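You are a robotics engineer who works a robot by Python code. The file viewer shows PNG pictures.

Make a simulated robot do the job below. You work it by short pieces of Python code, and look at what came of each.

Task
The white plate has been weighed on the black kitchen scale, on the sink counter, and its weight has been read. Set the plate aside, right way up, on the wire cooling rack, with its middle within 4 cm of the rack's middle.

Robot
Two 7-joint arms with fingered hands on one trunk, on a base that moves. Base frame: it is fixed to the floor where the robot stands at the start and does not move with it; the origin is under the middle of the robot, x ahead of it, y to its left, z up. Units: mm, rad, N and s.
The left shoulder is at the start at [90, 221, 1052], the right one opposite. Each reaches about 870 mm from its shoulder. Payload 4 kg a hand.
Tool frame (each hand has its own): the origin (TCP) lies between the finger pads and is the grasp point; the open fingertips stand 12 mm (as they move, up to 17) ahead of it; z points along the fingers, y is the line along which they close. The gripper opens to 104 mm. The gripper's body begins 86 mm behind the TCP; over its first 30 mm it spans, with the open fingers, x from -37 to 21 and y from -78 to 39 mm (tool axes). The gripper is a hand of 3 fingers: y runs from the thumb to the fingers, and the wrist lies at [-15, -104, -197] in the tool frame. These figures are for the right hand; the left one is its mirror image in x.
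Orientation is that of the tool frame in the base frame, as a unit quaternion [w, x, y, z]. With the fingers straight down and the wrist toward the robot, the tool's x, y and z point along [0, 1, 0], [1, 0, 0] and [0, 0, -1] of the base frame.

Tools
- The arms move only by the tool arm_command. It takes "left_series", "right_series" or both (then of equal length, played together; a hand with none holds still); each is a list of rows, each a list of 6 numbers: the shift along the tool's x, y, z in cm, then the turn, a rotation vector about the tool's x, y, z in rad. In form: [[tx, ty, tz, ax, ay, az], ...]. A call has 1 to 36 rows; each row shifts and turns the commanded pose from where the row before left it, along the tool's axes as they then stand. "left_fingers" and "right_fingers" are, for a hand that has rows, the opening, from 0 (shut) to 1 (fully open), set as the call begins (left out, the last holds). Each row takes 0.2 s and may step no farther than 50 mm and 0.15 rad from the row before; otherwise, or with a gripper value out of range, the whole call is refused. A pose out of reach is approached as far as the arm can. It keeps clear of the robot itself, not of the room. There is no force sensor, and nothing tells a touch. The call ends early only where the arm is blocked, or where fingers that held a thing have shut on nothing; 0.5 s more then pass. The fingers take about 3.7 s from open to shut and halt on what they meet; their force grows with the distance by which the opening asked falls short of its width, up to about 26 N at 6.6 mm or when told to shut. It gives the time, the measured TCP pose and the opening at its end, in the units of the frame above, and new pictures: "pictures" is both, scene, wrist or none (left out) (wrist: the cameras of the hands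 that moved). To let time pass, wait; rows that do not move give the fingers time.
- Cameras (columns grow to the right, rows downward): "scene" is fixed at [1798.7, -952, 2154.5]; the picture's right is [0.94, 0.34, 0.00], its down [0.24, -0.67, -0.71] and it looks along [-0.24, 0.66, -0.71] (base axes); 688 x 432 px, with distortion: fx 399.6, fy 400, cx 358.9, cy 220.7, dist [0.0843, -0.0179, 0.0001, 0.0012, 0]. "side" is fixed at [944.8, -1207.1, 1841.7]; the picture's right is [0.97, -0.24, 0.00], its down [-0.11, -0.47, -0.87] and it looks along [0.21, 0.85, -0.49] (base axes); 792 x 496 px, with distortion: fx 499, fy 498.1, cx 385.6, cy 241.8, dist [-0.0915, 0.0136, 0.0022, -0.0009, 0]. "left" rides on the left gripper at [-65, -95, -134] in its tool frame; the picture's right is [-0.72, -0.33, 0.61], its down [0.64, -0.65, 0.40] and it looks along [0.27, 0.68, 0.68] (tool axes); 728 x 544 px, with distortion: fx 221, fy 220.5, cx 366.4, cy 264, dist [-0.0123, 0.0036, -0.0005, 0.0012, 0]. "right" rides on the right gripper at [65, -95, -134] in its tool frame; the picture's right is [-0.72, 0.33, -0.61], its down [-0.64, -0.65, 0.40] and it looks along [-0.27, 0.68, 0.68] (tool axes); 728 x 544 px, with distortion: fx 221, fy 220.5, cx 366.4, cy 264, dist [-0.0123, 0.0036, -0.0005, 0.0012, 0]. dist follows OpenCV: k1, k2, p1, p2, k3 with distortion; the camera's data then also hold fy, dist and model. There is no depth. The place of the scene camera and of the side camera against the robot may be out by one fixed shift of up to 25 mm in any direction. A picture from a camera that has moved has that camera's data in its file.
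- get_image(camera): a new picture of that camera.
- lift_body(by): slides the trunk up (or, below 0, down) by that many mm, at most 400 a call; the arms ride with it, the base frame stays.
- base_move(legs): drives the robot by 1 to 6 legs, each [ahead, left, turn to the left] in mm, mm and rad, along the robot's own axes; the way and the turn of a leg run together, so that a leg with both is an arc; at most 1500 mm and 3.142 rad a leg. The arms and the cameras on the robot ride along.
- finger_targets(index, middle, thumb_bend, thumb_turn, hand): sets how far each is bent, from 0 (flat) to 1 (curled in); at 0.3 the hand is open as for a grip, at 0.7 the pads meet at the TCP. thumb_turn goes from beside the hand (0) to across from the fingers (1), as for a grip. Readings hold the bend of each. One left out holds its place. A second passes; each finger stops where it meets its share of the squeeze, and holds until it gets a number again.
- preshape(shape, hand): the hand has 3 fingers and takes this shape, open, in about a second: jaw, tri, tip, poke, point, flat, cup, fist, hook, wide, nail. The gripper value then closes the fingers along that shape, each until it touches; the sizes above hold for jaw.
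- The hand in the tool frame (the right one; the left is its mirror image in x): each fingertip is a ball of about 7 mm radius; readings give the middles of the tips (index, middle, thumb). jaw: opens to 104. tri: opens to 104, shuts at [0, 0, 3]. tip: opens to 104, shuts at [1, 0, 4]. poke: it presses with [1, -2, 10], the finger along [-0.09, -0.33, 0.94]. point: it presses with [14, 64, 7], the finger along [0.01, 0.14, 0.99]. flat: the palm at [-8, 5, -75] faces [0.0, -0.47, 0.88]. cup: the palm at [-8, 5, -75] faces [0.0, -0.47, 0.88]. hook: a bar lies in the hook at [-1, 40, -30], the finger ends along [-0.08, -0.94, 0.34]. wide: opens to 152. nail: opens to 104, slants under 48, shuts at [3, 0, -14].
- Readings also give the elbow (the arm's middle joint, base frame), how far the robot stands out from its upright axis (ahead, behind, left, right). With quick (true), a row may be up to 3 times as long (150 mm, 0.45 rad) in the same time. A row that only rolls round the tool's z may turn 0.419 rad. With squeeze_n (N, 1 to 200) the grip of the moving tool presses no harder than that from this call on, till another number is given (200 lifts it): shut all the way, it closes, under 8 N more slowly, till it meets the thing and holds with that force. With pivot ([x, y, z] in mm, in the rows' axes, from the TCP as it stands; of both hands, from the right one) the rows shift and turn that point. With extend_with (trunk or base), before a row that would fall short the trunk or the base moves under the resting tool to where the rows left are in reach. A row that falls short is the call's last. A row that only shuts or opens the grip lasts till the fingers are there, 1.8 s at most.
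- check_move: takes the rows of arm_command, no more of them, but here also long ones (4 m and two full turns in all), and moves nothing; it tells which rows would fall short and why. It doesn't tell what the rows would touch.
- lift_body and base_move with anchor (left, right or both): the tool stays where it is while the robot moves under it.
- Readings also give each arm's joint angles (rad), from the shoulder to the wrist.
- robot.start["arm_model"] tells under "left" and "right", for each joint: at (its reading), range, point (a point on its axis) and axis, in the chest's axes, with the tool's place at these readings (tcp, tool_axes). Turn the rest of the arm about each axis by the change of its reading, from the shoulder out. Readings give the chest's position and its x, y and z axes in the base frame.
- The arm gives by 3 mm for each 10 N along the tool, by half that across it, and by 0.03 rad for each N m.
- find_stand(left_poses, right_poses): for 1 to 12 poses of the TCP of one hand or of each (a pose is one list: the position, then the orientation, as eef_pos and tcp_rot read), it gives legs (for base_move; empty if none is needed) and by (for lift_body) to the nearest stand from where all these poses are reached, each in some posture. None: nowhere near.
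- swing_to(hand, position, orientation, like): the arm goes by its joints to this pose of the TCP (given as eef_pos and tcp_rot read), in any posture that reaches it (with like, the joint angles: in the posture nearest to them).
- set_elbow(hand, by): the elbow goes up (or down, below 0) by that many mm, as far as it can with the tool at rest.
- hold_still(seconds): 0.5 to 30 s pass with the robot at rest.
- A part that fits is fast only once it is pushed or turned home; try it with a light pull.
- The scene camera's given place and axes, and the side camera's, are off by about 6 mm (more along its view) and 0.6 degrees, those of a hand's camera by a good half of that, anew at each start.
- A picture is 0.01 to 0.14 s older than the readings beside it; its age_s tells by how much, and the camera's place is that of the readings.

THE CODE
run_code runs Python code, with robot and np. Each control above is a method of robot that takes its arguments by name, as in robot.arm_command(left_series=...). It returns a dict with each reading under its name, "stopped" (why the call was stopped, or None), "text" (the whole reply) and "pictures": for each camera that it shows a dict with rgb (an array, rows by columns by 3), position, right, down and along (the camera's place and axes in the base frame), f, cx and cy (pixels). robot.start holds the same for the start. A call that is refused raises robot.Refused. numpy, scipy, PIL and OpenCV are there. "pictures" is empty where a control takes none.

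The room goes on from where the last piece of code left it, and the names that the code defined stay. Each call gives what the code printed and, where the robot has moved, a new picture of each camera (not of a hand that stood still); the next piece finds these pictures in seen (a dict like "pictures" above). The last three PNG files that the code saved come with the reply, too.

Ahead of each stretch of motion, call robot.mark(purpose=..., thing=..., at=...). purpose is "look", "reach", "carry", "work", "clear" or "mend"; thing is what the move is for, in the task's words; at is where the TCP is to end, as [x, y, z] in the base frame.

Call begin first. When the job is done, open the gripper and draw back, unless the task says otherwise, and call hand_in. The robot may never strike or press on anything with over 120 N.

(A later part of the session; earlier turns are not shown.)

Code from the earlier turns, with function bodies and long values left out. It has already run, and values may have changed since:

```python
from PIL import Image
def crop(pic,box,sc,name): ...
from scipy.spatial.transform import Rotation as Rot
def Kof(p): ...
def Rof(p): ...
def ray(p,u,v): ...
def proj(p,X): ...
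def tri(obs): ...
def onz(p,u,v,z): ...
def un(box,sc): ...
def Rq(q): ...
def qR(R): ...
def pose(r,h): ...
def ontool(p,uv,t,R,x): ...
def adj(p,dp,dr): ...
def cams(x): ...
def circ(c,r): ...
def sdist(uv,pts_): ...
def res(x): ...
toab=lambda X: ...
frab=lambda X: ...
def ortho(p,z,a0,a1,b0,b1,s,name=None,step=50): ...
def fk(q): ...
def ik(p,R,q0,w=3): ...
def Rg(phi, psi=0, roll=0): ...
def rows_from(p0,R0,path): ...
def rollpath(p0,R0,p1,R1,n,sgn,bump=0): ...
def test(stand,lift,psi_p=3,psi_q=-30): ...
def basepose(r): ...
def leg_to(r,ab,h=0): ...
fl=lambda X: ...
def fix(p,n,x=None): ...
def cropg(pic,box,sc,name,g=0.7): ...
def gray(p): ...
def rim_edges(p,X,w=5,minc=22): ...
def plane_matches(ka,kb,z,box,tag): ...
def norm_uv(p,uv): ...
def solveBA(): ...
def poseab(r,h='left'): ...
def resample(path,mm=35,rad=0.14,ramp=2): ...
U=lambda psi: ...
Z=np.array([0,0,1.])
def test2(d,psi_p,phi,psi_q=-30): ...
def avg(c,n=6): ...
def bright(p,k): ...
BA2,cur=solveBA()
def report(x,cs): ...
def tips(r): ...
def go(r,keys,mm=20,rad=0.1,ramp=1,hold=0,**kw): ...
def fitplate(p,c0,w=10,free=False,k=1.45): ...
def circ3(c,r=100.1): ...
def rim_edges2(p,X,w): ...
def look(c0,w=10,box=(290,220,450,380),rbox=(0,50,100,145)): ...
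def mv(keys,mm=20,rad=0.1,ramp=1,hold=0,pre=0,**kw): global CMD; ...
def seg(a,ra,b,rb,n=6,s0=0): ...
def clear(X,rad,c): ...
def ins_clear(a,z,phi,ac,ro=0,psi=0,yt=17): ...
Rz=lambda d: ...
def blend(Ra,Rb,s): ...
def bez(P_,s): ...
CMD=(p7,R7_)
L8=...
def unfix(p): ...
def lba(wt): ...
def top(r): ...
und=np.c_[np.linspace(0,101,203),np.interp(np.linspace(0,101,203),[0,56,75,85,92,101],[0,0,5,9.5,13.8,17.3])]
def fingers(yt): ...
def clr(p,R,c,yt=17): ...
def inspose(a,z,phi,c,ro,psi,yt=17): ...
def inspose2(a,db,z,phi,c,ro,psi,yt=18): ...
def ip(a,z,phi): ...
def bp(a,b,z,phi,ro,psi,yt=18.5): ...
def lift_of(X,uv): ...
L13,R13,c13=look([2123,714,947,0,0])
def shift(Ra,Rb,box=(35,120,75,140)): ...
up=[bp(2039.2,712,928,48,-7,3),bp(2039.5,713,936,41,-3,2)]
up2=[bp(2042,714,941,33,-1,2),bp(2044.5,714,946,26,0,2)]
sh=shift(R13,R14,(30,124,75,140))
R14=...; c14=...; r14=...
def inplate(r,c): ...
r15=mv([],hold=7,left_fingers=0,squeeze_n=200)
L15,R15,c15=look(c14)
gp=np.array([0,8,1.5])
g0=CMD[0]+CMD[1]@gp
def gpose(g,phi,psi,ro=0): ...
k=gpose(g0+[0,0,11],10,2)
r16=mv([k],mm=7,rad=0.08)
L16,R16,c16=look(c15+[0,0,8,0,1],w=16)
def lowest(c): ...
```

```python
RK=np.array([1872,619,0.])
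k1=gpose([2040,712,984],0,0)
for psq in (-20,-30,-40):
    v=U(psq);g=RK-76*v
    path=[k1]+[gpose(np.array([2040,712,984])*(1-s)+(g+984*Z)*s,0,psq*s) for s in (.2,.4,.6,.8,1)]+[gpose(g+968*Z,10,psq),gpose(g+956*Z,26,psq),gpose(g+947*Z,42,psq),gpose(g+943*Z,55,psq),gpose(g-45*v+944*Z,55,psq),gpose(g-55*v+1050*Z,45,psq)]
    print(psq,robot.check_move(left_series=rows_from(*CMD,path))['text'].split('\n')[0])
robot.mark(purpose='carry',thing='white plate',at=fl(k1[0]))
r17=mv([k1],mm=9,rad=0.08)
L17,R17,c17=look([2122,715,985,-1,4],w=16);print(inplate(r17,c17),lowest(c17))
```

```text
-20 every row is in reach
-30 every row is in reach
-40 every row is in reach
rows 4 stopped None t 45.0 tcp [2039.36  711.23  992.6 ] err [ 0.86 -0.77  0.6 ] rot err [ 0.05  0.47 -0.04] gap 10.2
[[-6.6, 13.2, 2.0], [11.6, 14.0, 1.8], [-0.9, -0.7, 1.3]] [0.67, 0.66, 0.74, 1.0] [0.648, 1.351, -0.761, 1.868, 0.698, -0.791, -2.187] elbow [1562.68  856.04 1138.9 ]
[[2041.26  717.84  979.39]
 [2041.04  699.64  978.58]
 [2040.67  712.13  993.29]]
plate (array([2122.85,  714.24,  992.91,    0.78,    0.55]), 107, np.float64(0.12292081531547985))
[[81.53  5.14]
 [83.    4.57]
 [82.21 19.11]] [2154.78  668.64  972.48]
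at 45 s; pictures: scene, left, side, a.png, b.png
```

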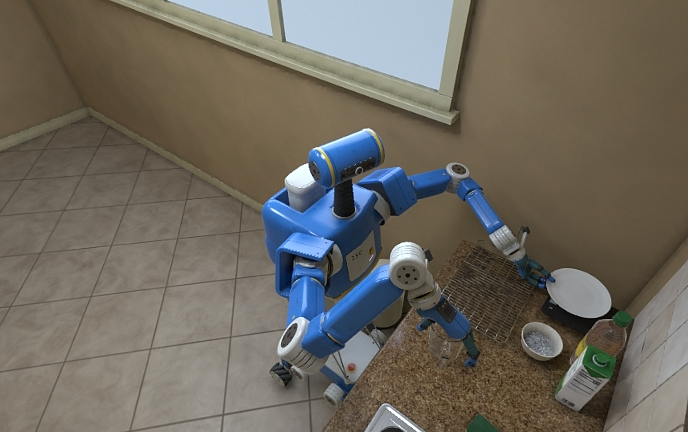

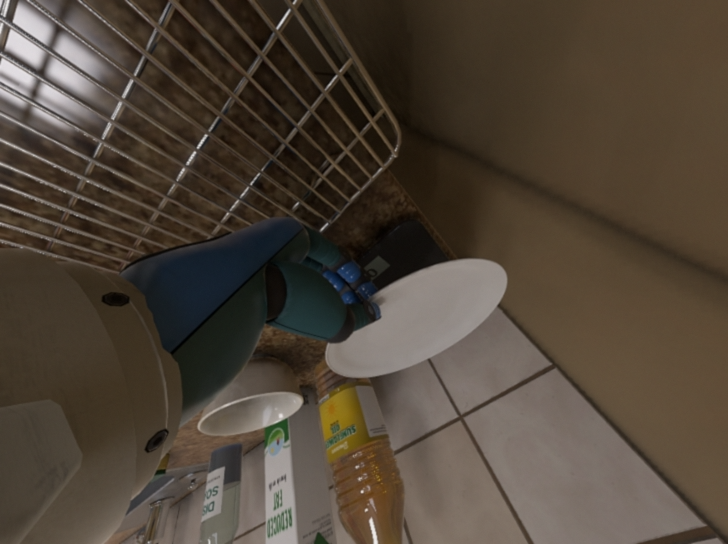

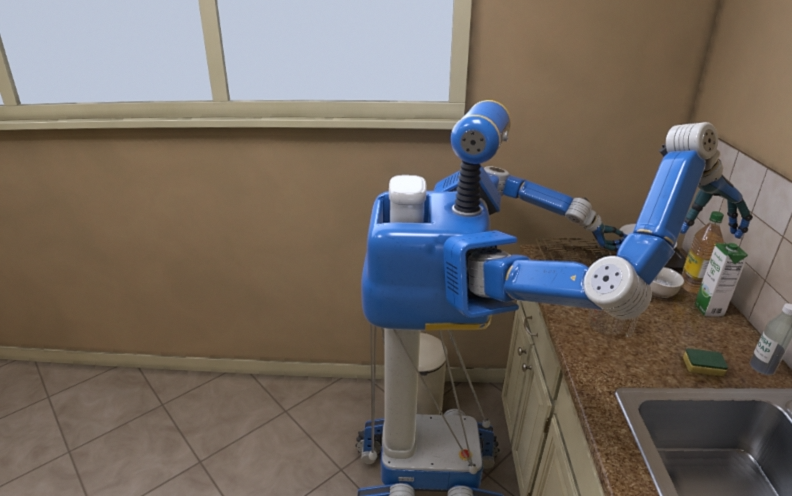

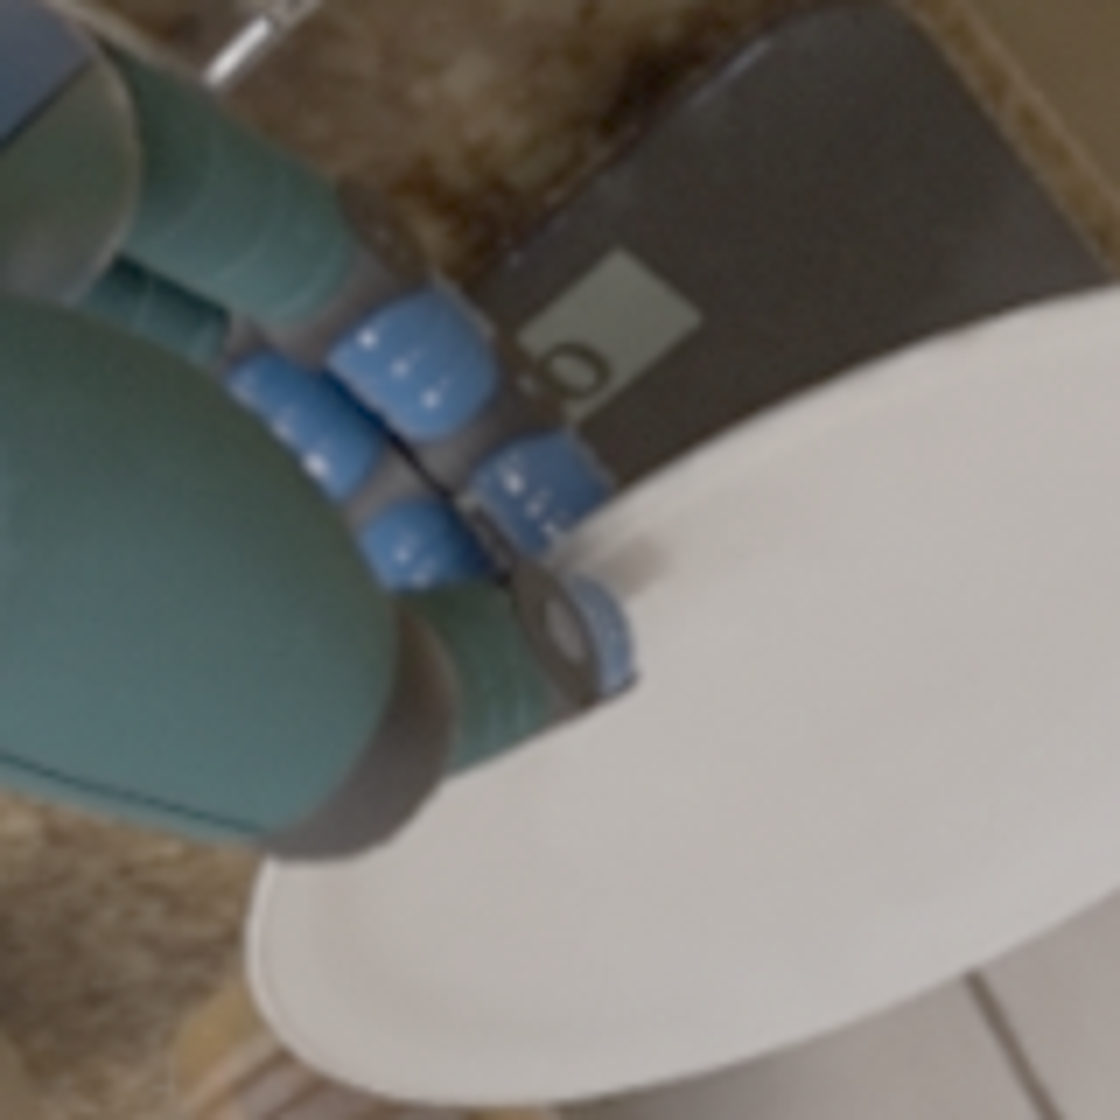

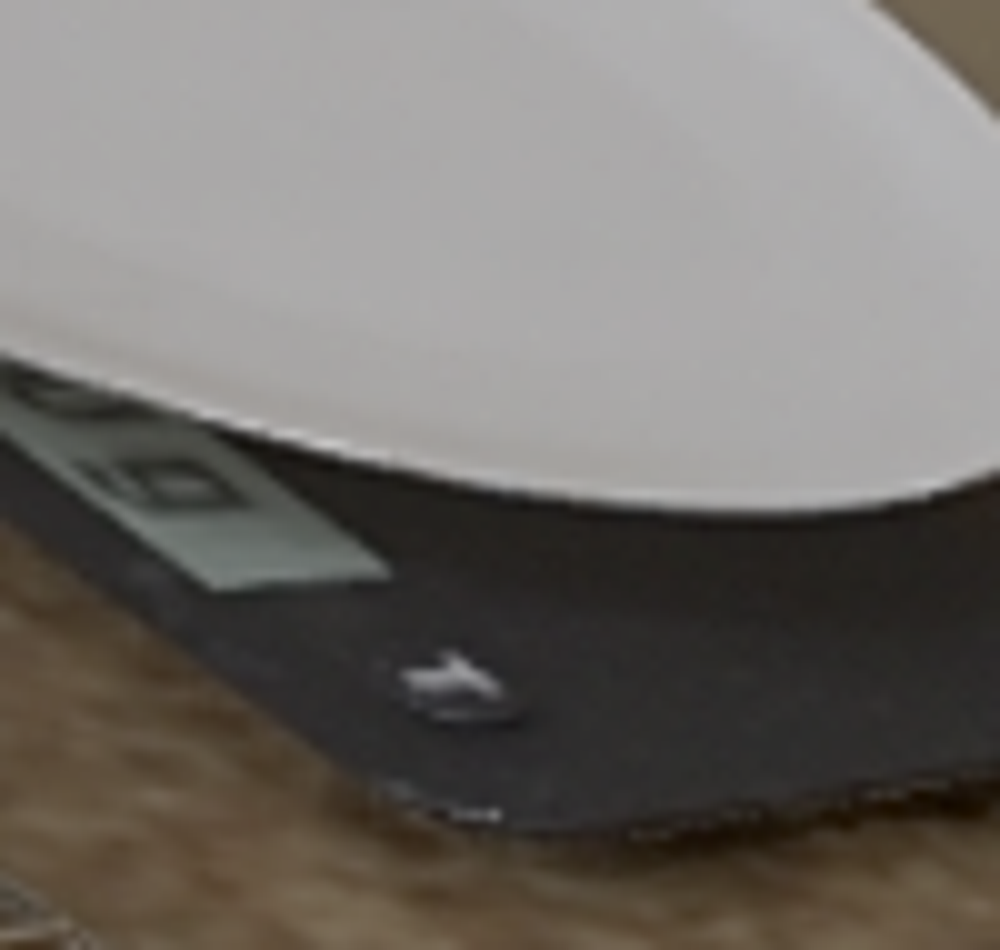

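```python
for uv in [(573,248),(620,125),(666,5)]: print('skirting',toab(onz(L8,*uv,0)))
print(r17['stands out'],basepose(r17),toab(r17['left_elbow']))
ch=toab(r17['chest position']);q=np.array(r17['left_joint angles'])
PSQ=-25;v=U(PSQ);gT=RK-78*v
for s in (.25,.5,.75,1):
    p,R=gpose(np.array([2040,712,984])*(1-s)+(gT+982*Z)*s,2*s,PSQ*s);q,e=ik(p-ch,R,q);print(q,fk(q)[2][3]+ch,p+R@np.array([-65,-95,-134]))
```

```text
skirting [2307.36  986.07    0.  ]
skirting [1912.84  985.55    0.  ]
skirting [1657.62  981.48    0.  ]
[695.0, 342.0, 588.0, 521.0] (array([1353.92,  342.71]), np.float64(-0.004766002672929981)) [1562.68  856.04 1138.9 ]
[ 0.51  1.51 -0.74  2.06  0.69 -0.67 -2.14] [1520.18  875.95 1168.19] [1853.61  776.26 1087.68]
[ 0.37  1.71 -0.71  2.23  0.62 -0.52 -2.04] [1480.65  882.2  1216.11] [1804.21  774.38 1088.35]
[ 0.29  1.93 -0.77  2.38  0.31 -0.34 -1.73] [1452.96  871.83 1277.38] [1756.16  771.2  1089.01]
[ 0.33  2.11 -0.97  2.51 -0.39 -0.24 -1.11] [1430.96  852.37 1326.22] [1709.31  766.58 1089.67]
at 45 s; pictures: none, as the robot has not moved
```

```python
d=RK[:2]+[6,0]-c17[:2];b0,h0=basepose(r17)
robot.mark(purpose='carry',thing='white plate',at=fl(CMD[0]+[d[0],d[1],0]))
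lg=leg_to(r17,b0+d,h0);print(lg)
r18=robot.base_move(legs=[lg]);print(r18['stopped'],basepose(r18),poseab(r18),r18['left_fingertips'],r18['left_finger_gap'],r18['time'])
b1_,h1=basepose(r18);Rb=Rz(np.degrees(h1-h0))
CMD=(Rb@(CMD[0]-[*b0,0])+[*b1_,0],Rb@CMD[1]);print(CMD)
L18,R18,c18=look(np.r_[c17[:3]+poseab(r18)[0]-poseab(r17)[0],c17[3:]],w=12);print(inplate(r18,c18),lowest(c18))
```

```text
[-244.39379475070862, -96.40796211905418, 0.0]
None (array([1109.89,  243.58]), np.float64(-0.006766002672929983)) (array([1793.68,  612.03,  992.4 ]), array([[-0., -0.,  1.],
       [-1., -0., -0.],
       [ 0., -1., -0.]])) [[-4.9, 13.0, 2.5], [11.6, 14.0, 1.8], [0.2, -1.9, 1.6]] 9.5 47.6
(array([1795.2 ,  611.49,  992.  ]), array([[-0.,  0.,  1.],
       [-1.,  0., -0.],
       [ 0., -1.,  0.]]))
plate (array([1879.49,  614.55,  992.22,   -0.74,    0.36]), 108, np.float64(0.10648407228516973))
[[83.31  6.17]
 [85.19  4.99]
 [84.26 21.02]] [1903.03  665.04  971.92]
at 48 s; pictures: scene, right, left, side, a.png, b.png
```

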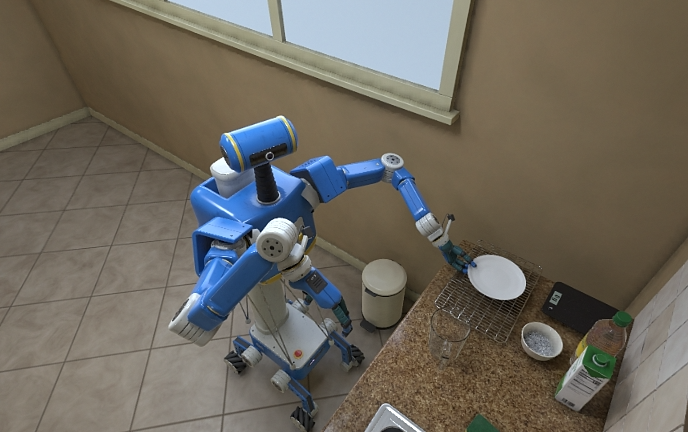

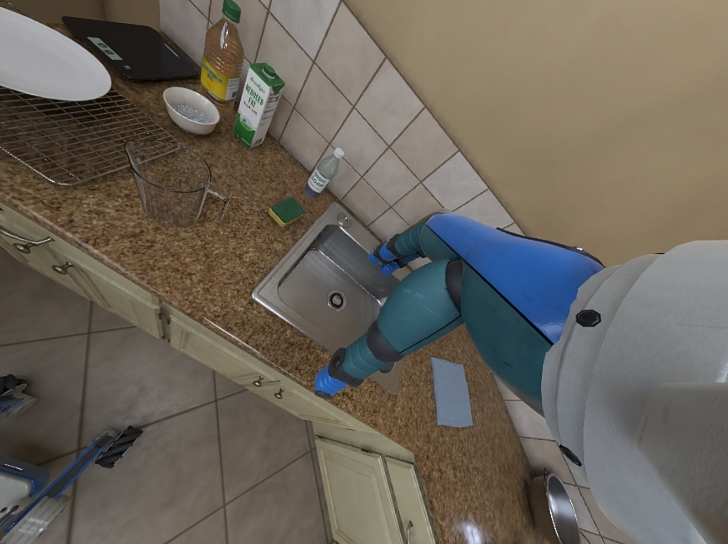

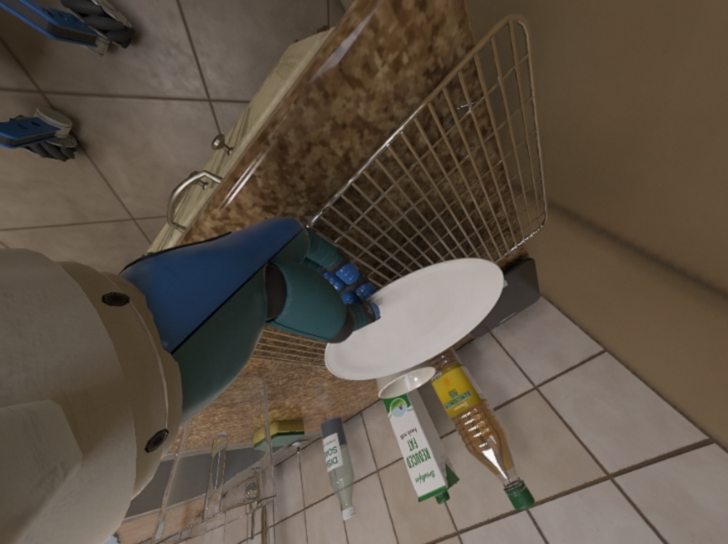

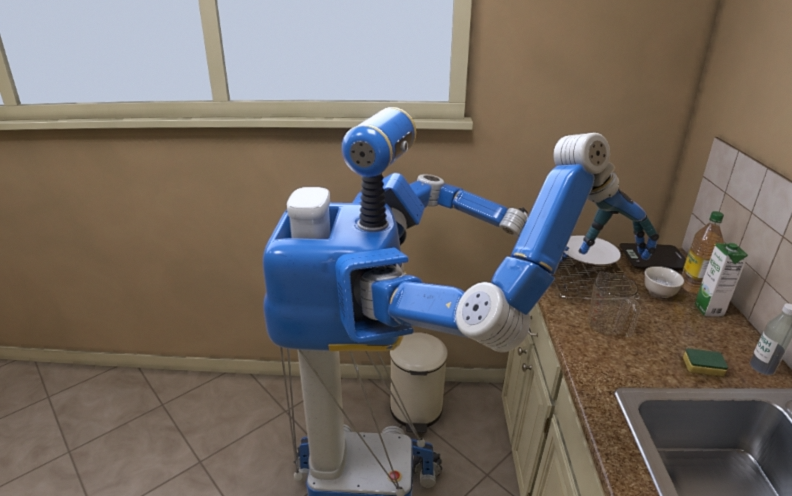

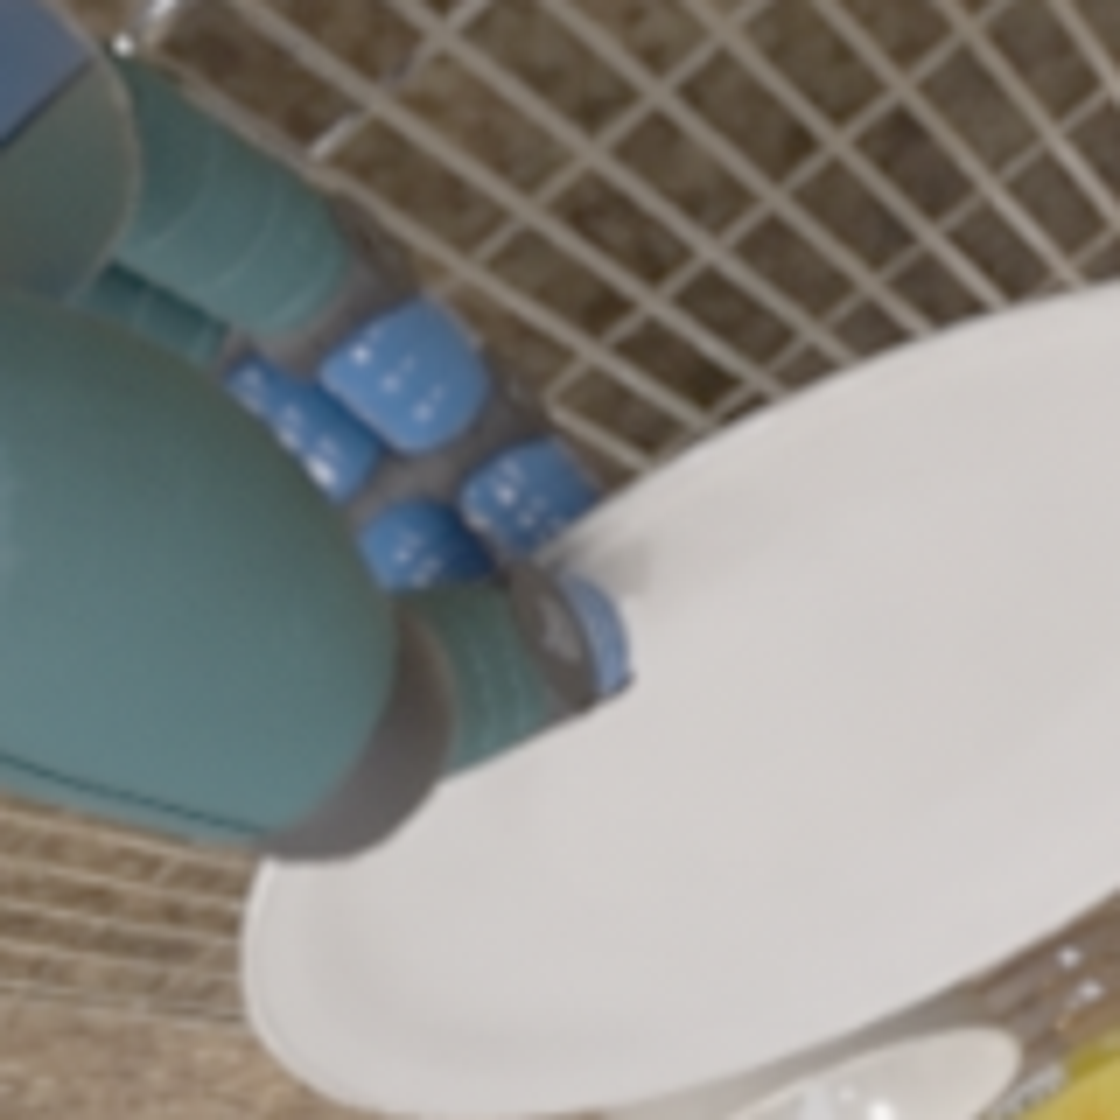

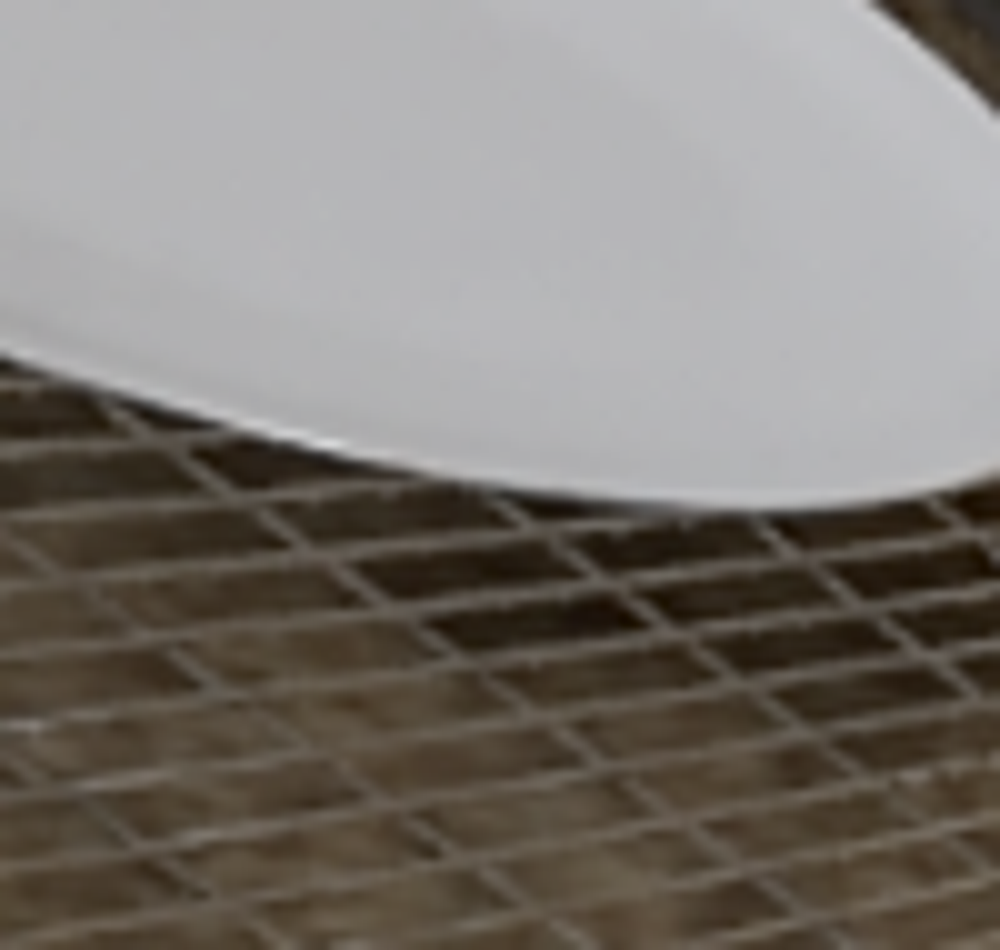

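```python
ks=[gpose([1796,615,967.5],10,0),gpose([1796,615,956.3],26,0)]
rel=[bp(1792.5,615,941.5,41,-3,0),bp(1790,615,937.5,54,-6,0),bp(1755,615,937.5,54,-6,0)]
print(robot.check_move(left_series=rows_from(*CMD,ks+rel))['text'].split('\n')[0])
print([clr(*k,c18,14)[1] for k in ks],[clr(*k,c18,18)[1] for k in [ks[1]]+rel])
robot.mark(purpose='carry',thing='white plate',at=fl(ks[-1][0]))
r19=mv(ks,mm=7,rad=0.09)
L19,R19,c19=look([1880,618,953,0,7],w=14);print(inplate(r19,c19),lowest(c19))
```

```text
every row is in reach
[np.float64(5.640838591496571), np.float64(5.633630445391418)] [np.float64(2.4934326542015697), np.float64(2.654968879484727), np.float64(2.698838239657448), np.float64(2.698838239657448)]
rows 7 stopped None t 49.4 tcp [1795.66  616.99  966.1 ] err [-2.5   1.99  1.95] rot err [-0.29 -0.04 -0.47] gap 9.2
[[-4.9, 13.0, 2.5], [11.6, 14.0, 1.8], [-0.3, -0.1, 0.0]] [0.66, 0.66, 0.74, 1.0] [0.904, 1.262, -0.866, 1.62, 1.227, -1.154, -2.567] elbow [1370.4   737.95 1154.2 ]
[[1792.25  621.85  953.29]
 [1791.05  605.36  952.78]
 [1795.7   617.29  966.19]]
plate (array([1876.14,  616.25,  951.45,   -0.79,    8.22]), 107, np.float64(0.09635345277643109))
[[83.49  9.41]
 [85.09  8.51]
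 [81.72 22.6 ]] [1928.56  620.81  924.11]
at 49 s; pictures: scene, left, side, a.png, b.png
```

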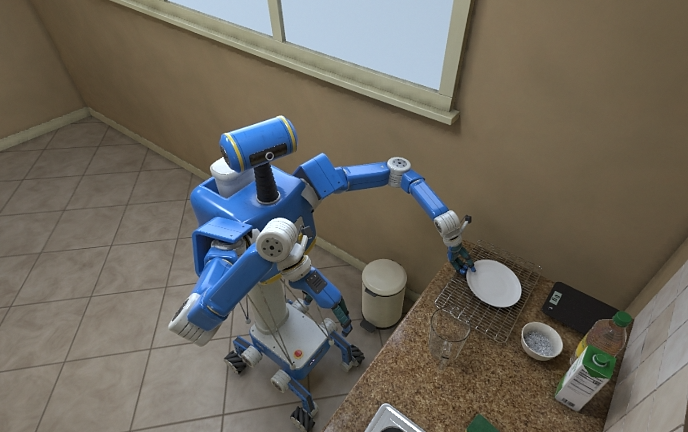

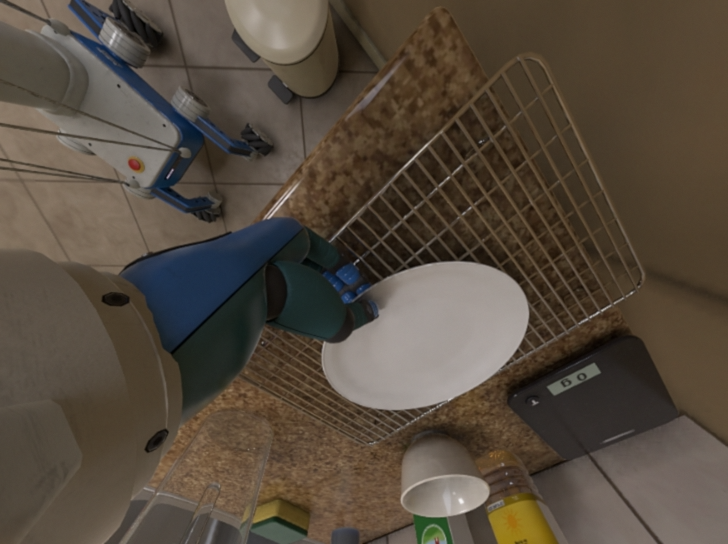

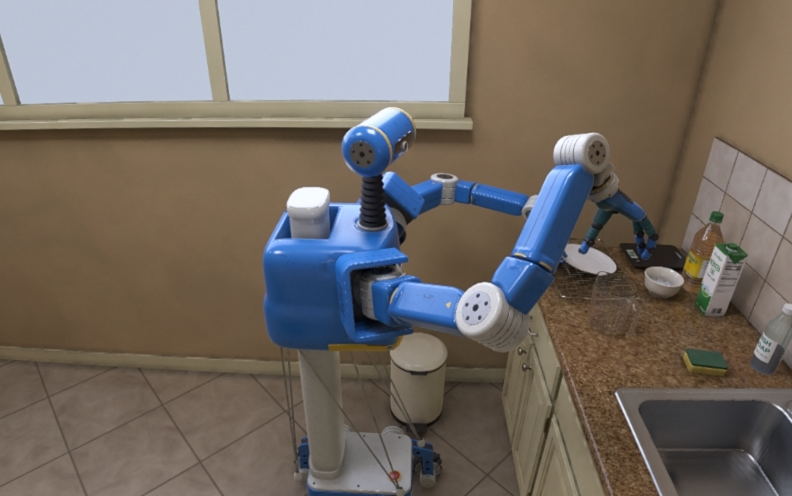

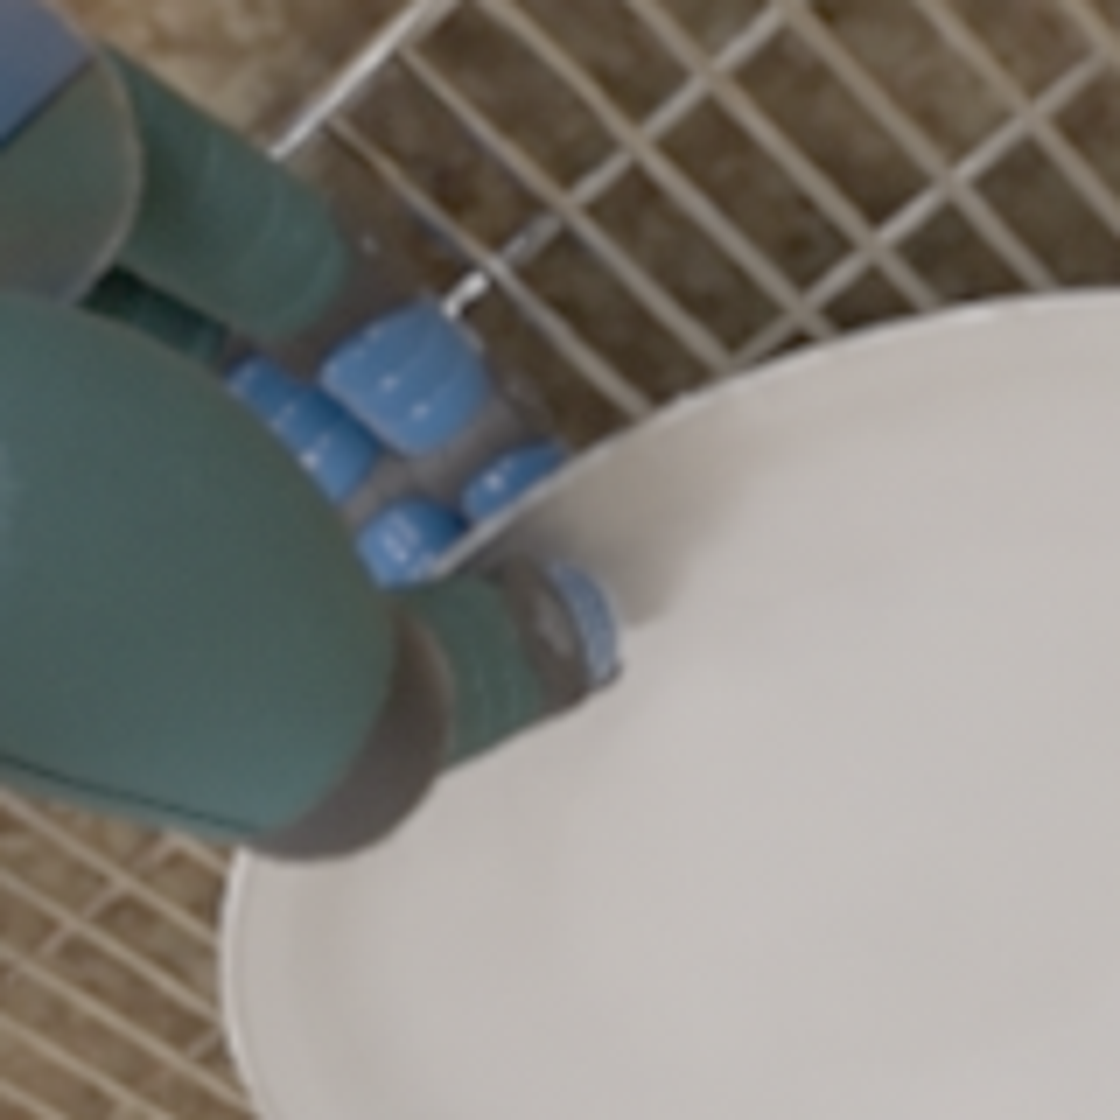

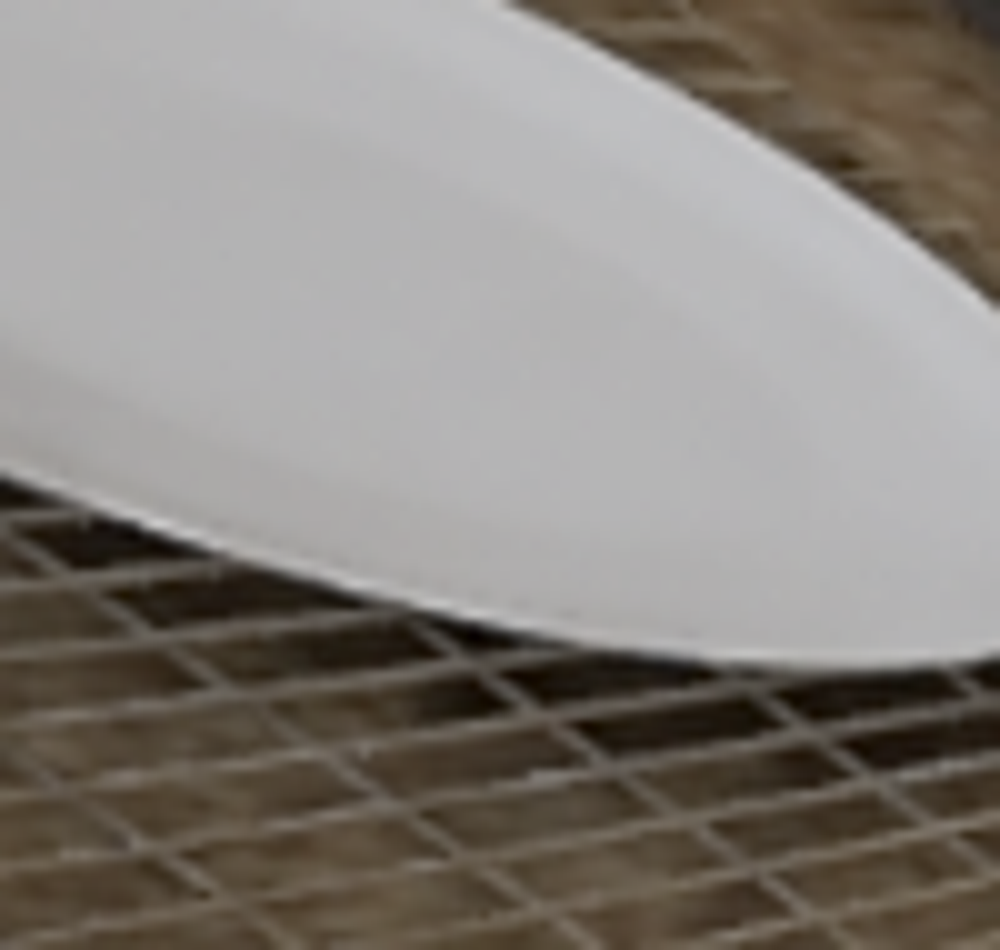

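```python
rel=[bp(1793.5,615,940.5,41,-3,0),bp(1792,615,936.3,54,-6,0),bp(1757,615,936.3,54,-6,0)]
robot.mark(purpose='clear',thing='white plate',at=fl(rel[-1][0]))
r20=mv(rel,mm=10,rad=0.11,pre=1,left_fingers=0.22)
L20,R20,c20=look([1870,617,947,0,0],w=16);print(inplate(r20,c20),lowest(c20))
```

```text
rows 11 stopped None t 52.7 tcp [1767.03  618.99  951.2 ] err [-2.62  2.06  1.01] rot err [-0.27 -0.02 -0.52] gap 25.6
[[-5.8, 17.2, 4.3], [11.1, 25.4, 4.1], [-0.5, -18.9, 3.0]] [0.61, 0.57, 0.61, 1.0] [1.084, 1.091, -0.902, 1.243, 1.503, -1.634, -2.716] elbow [1420.76  697.2  1156.2 ]
[[1755.27  623.    937.29]
 [1749.82  605.37  933.77]
 [1783.97  621.35  959.79]]
plate (array([1874.93,  615.89,  946.3 ,   -0.49,   -0.16]), 91, np.float64(0.11172873592201854))
[[119.91  10.87]
 [125.58   7.22]
 [ 91.08  33.27]] [1860.49  669.81  926.3 ]
at 53 s; pictures: scene, left, side, a.png, b.png
```

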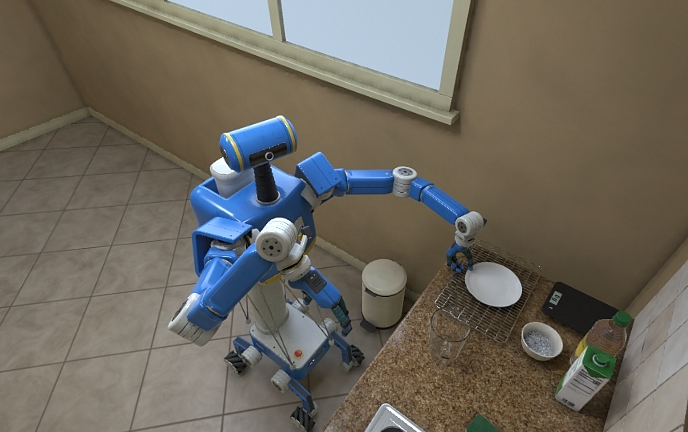

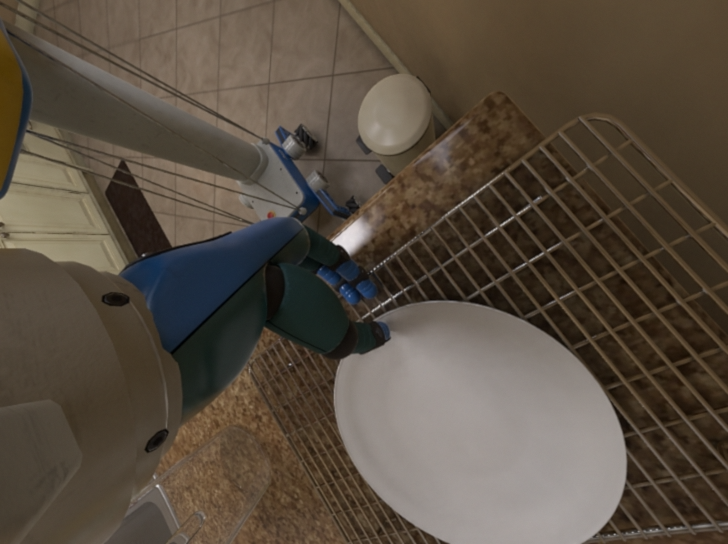

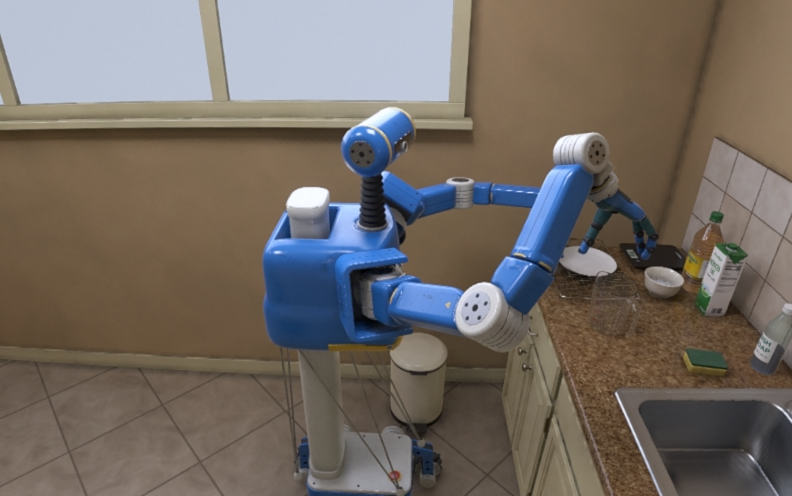

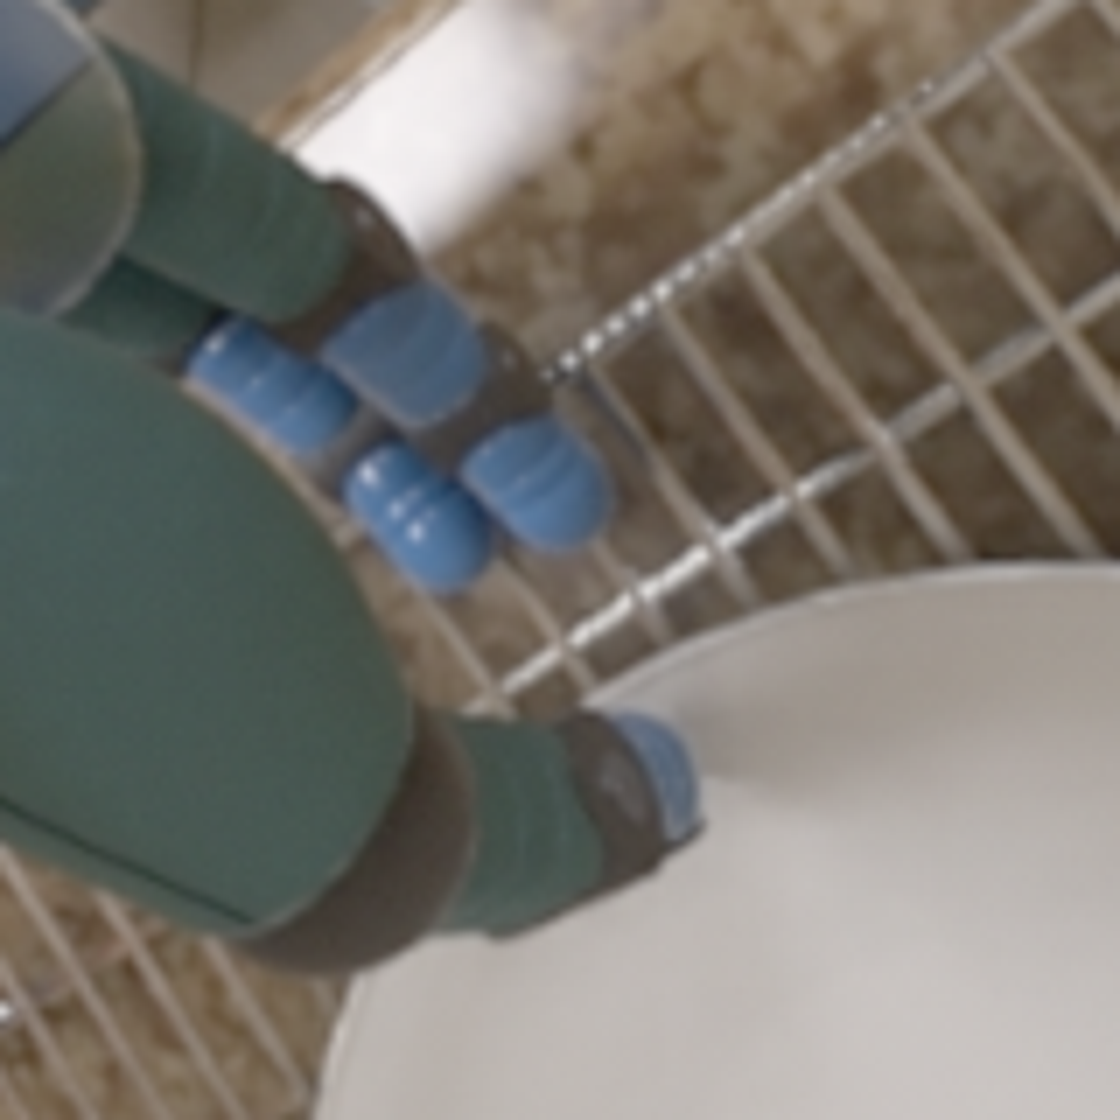

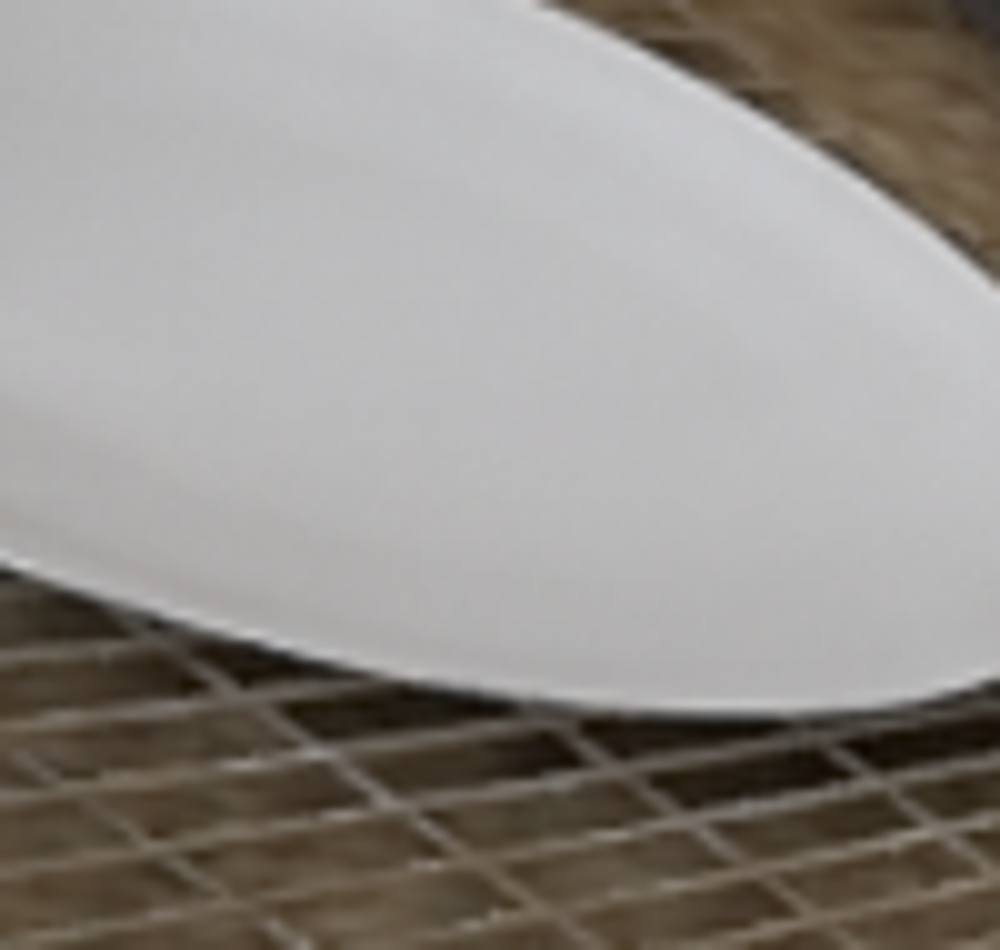

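```python
p0,R0=CMD;pE=p0+[-90,0,160];RE=Rg(40,0)
way=[(bez([p0,p0+[-8,0,80],pE],s),blend(R0,RE,(s-0.2)/0.8)) for s in np.linspace(0,1,21)[1:]]
print(robot.check_move(left_series=rows_from(*CMD,way))['text'].split('\n')[0])
robot.mark(purpose='clear',thing='white plate',at=fl(pE))
r21=mv(way,mm=18,rad=0.1,left_fingers=1.0)
L21=fix(avg('left',3),'left',BA2);SC=fix(avg('scene',3),'scene',BA2)
print(fitplate(L21,c20,6,True),fitplate(SC,c20,3))
ims=[ortho(x,926,1680,2330,350,870,1.0) for x in (cur['sc0'],SC)]
Image.fromarray(np.hstack(ims)).save('a.png')
im=ortho(L21,926,1680,2120,380,850,2);Image.fromarray(im).save('b.png')
```

```text
every row is in reach
rows 12 stopped None t 56.0 tcp [1677.17  618.29 1113.1 ] err [-2.48  1.36  2.91] rot err [-0.09  0.19 -0.59] gap 97.5
[[-5.7, 59.3, 2.3], [11.4, 59.0, 4.4], [0.1, -59.9, 2.3]] [0.3, 0.3, 0.3, 0.97] [1.066, 1.524, -0.698, 1.836, 1.644, -1.641, -2.548] elbow [1323.44  759.04 1236.4 ]
[[1640.72  624.29 1066.31]
 [1642.34  607.17 1065.21]
 [1717.58  617.85 1157.37]]
(array([1875.12,  616.4 ,  946.66,   -0.41,   -0.11]), 115, np.float64(0.11147809565699025)) (array([1876.09,  614.19,  948.59,   -0.49,   -0.16]), 120, np.float64(0.12546357560108504))
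at 56 s; pictures: scene, left, side, a.png, b.png
```

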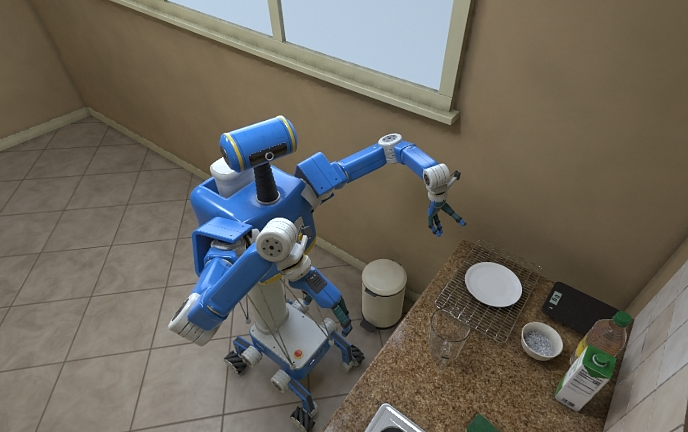

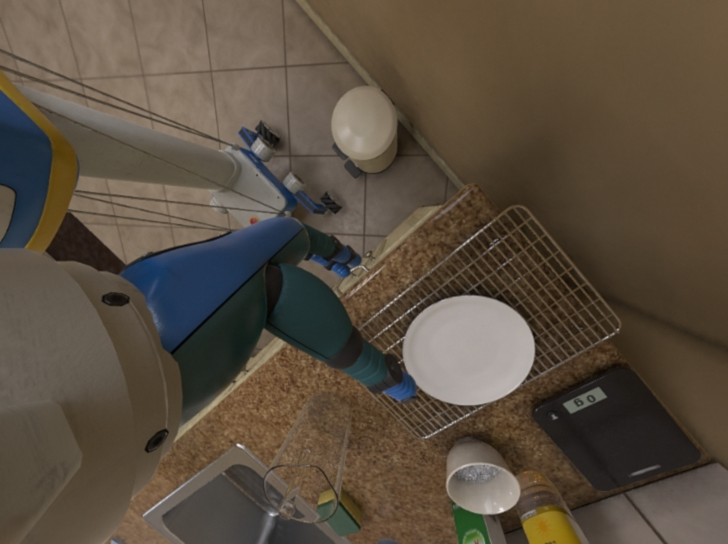

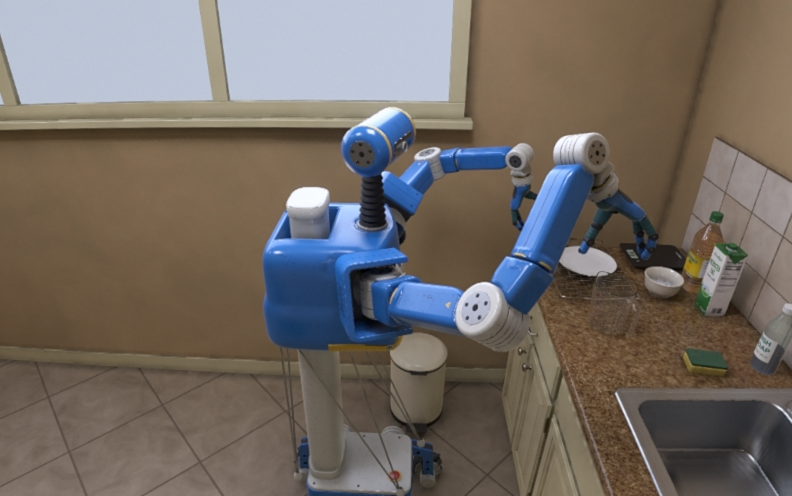

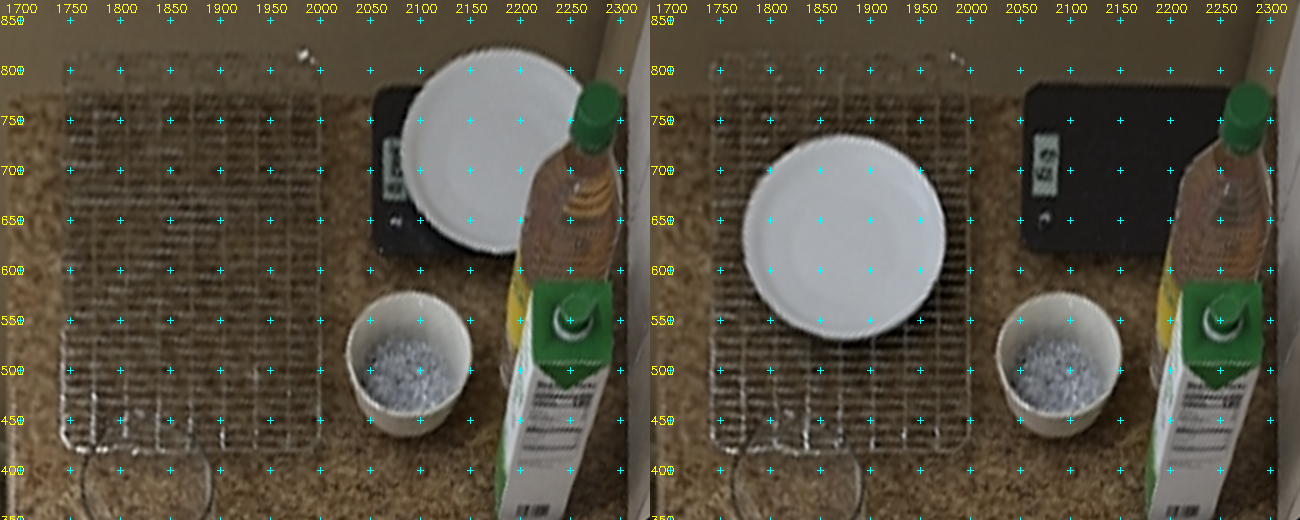

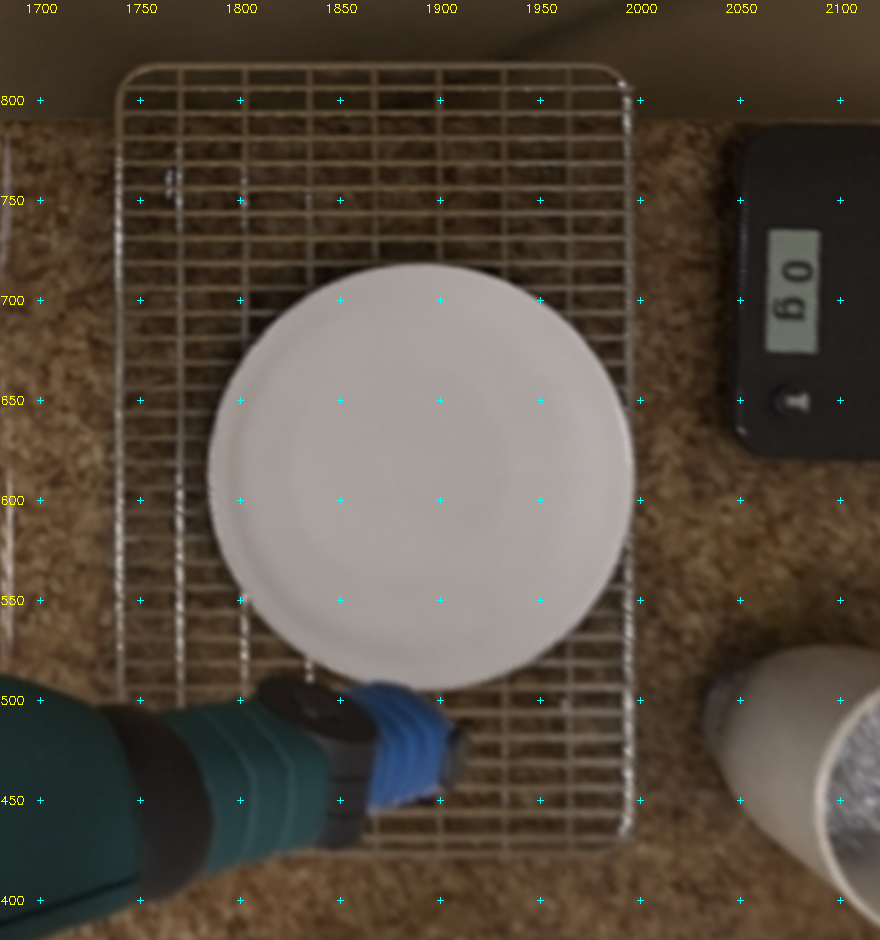

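Request:
hand_in()

```text
Handed in.
```

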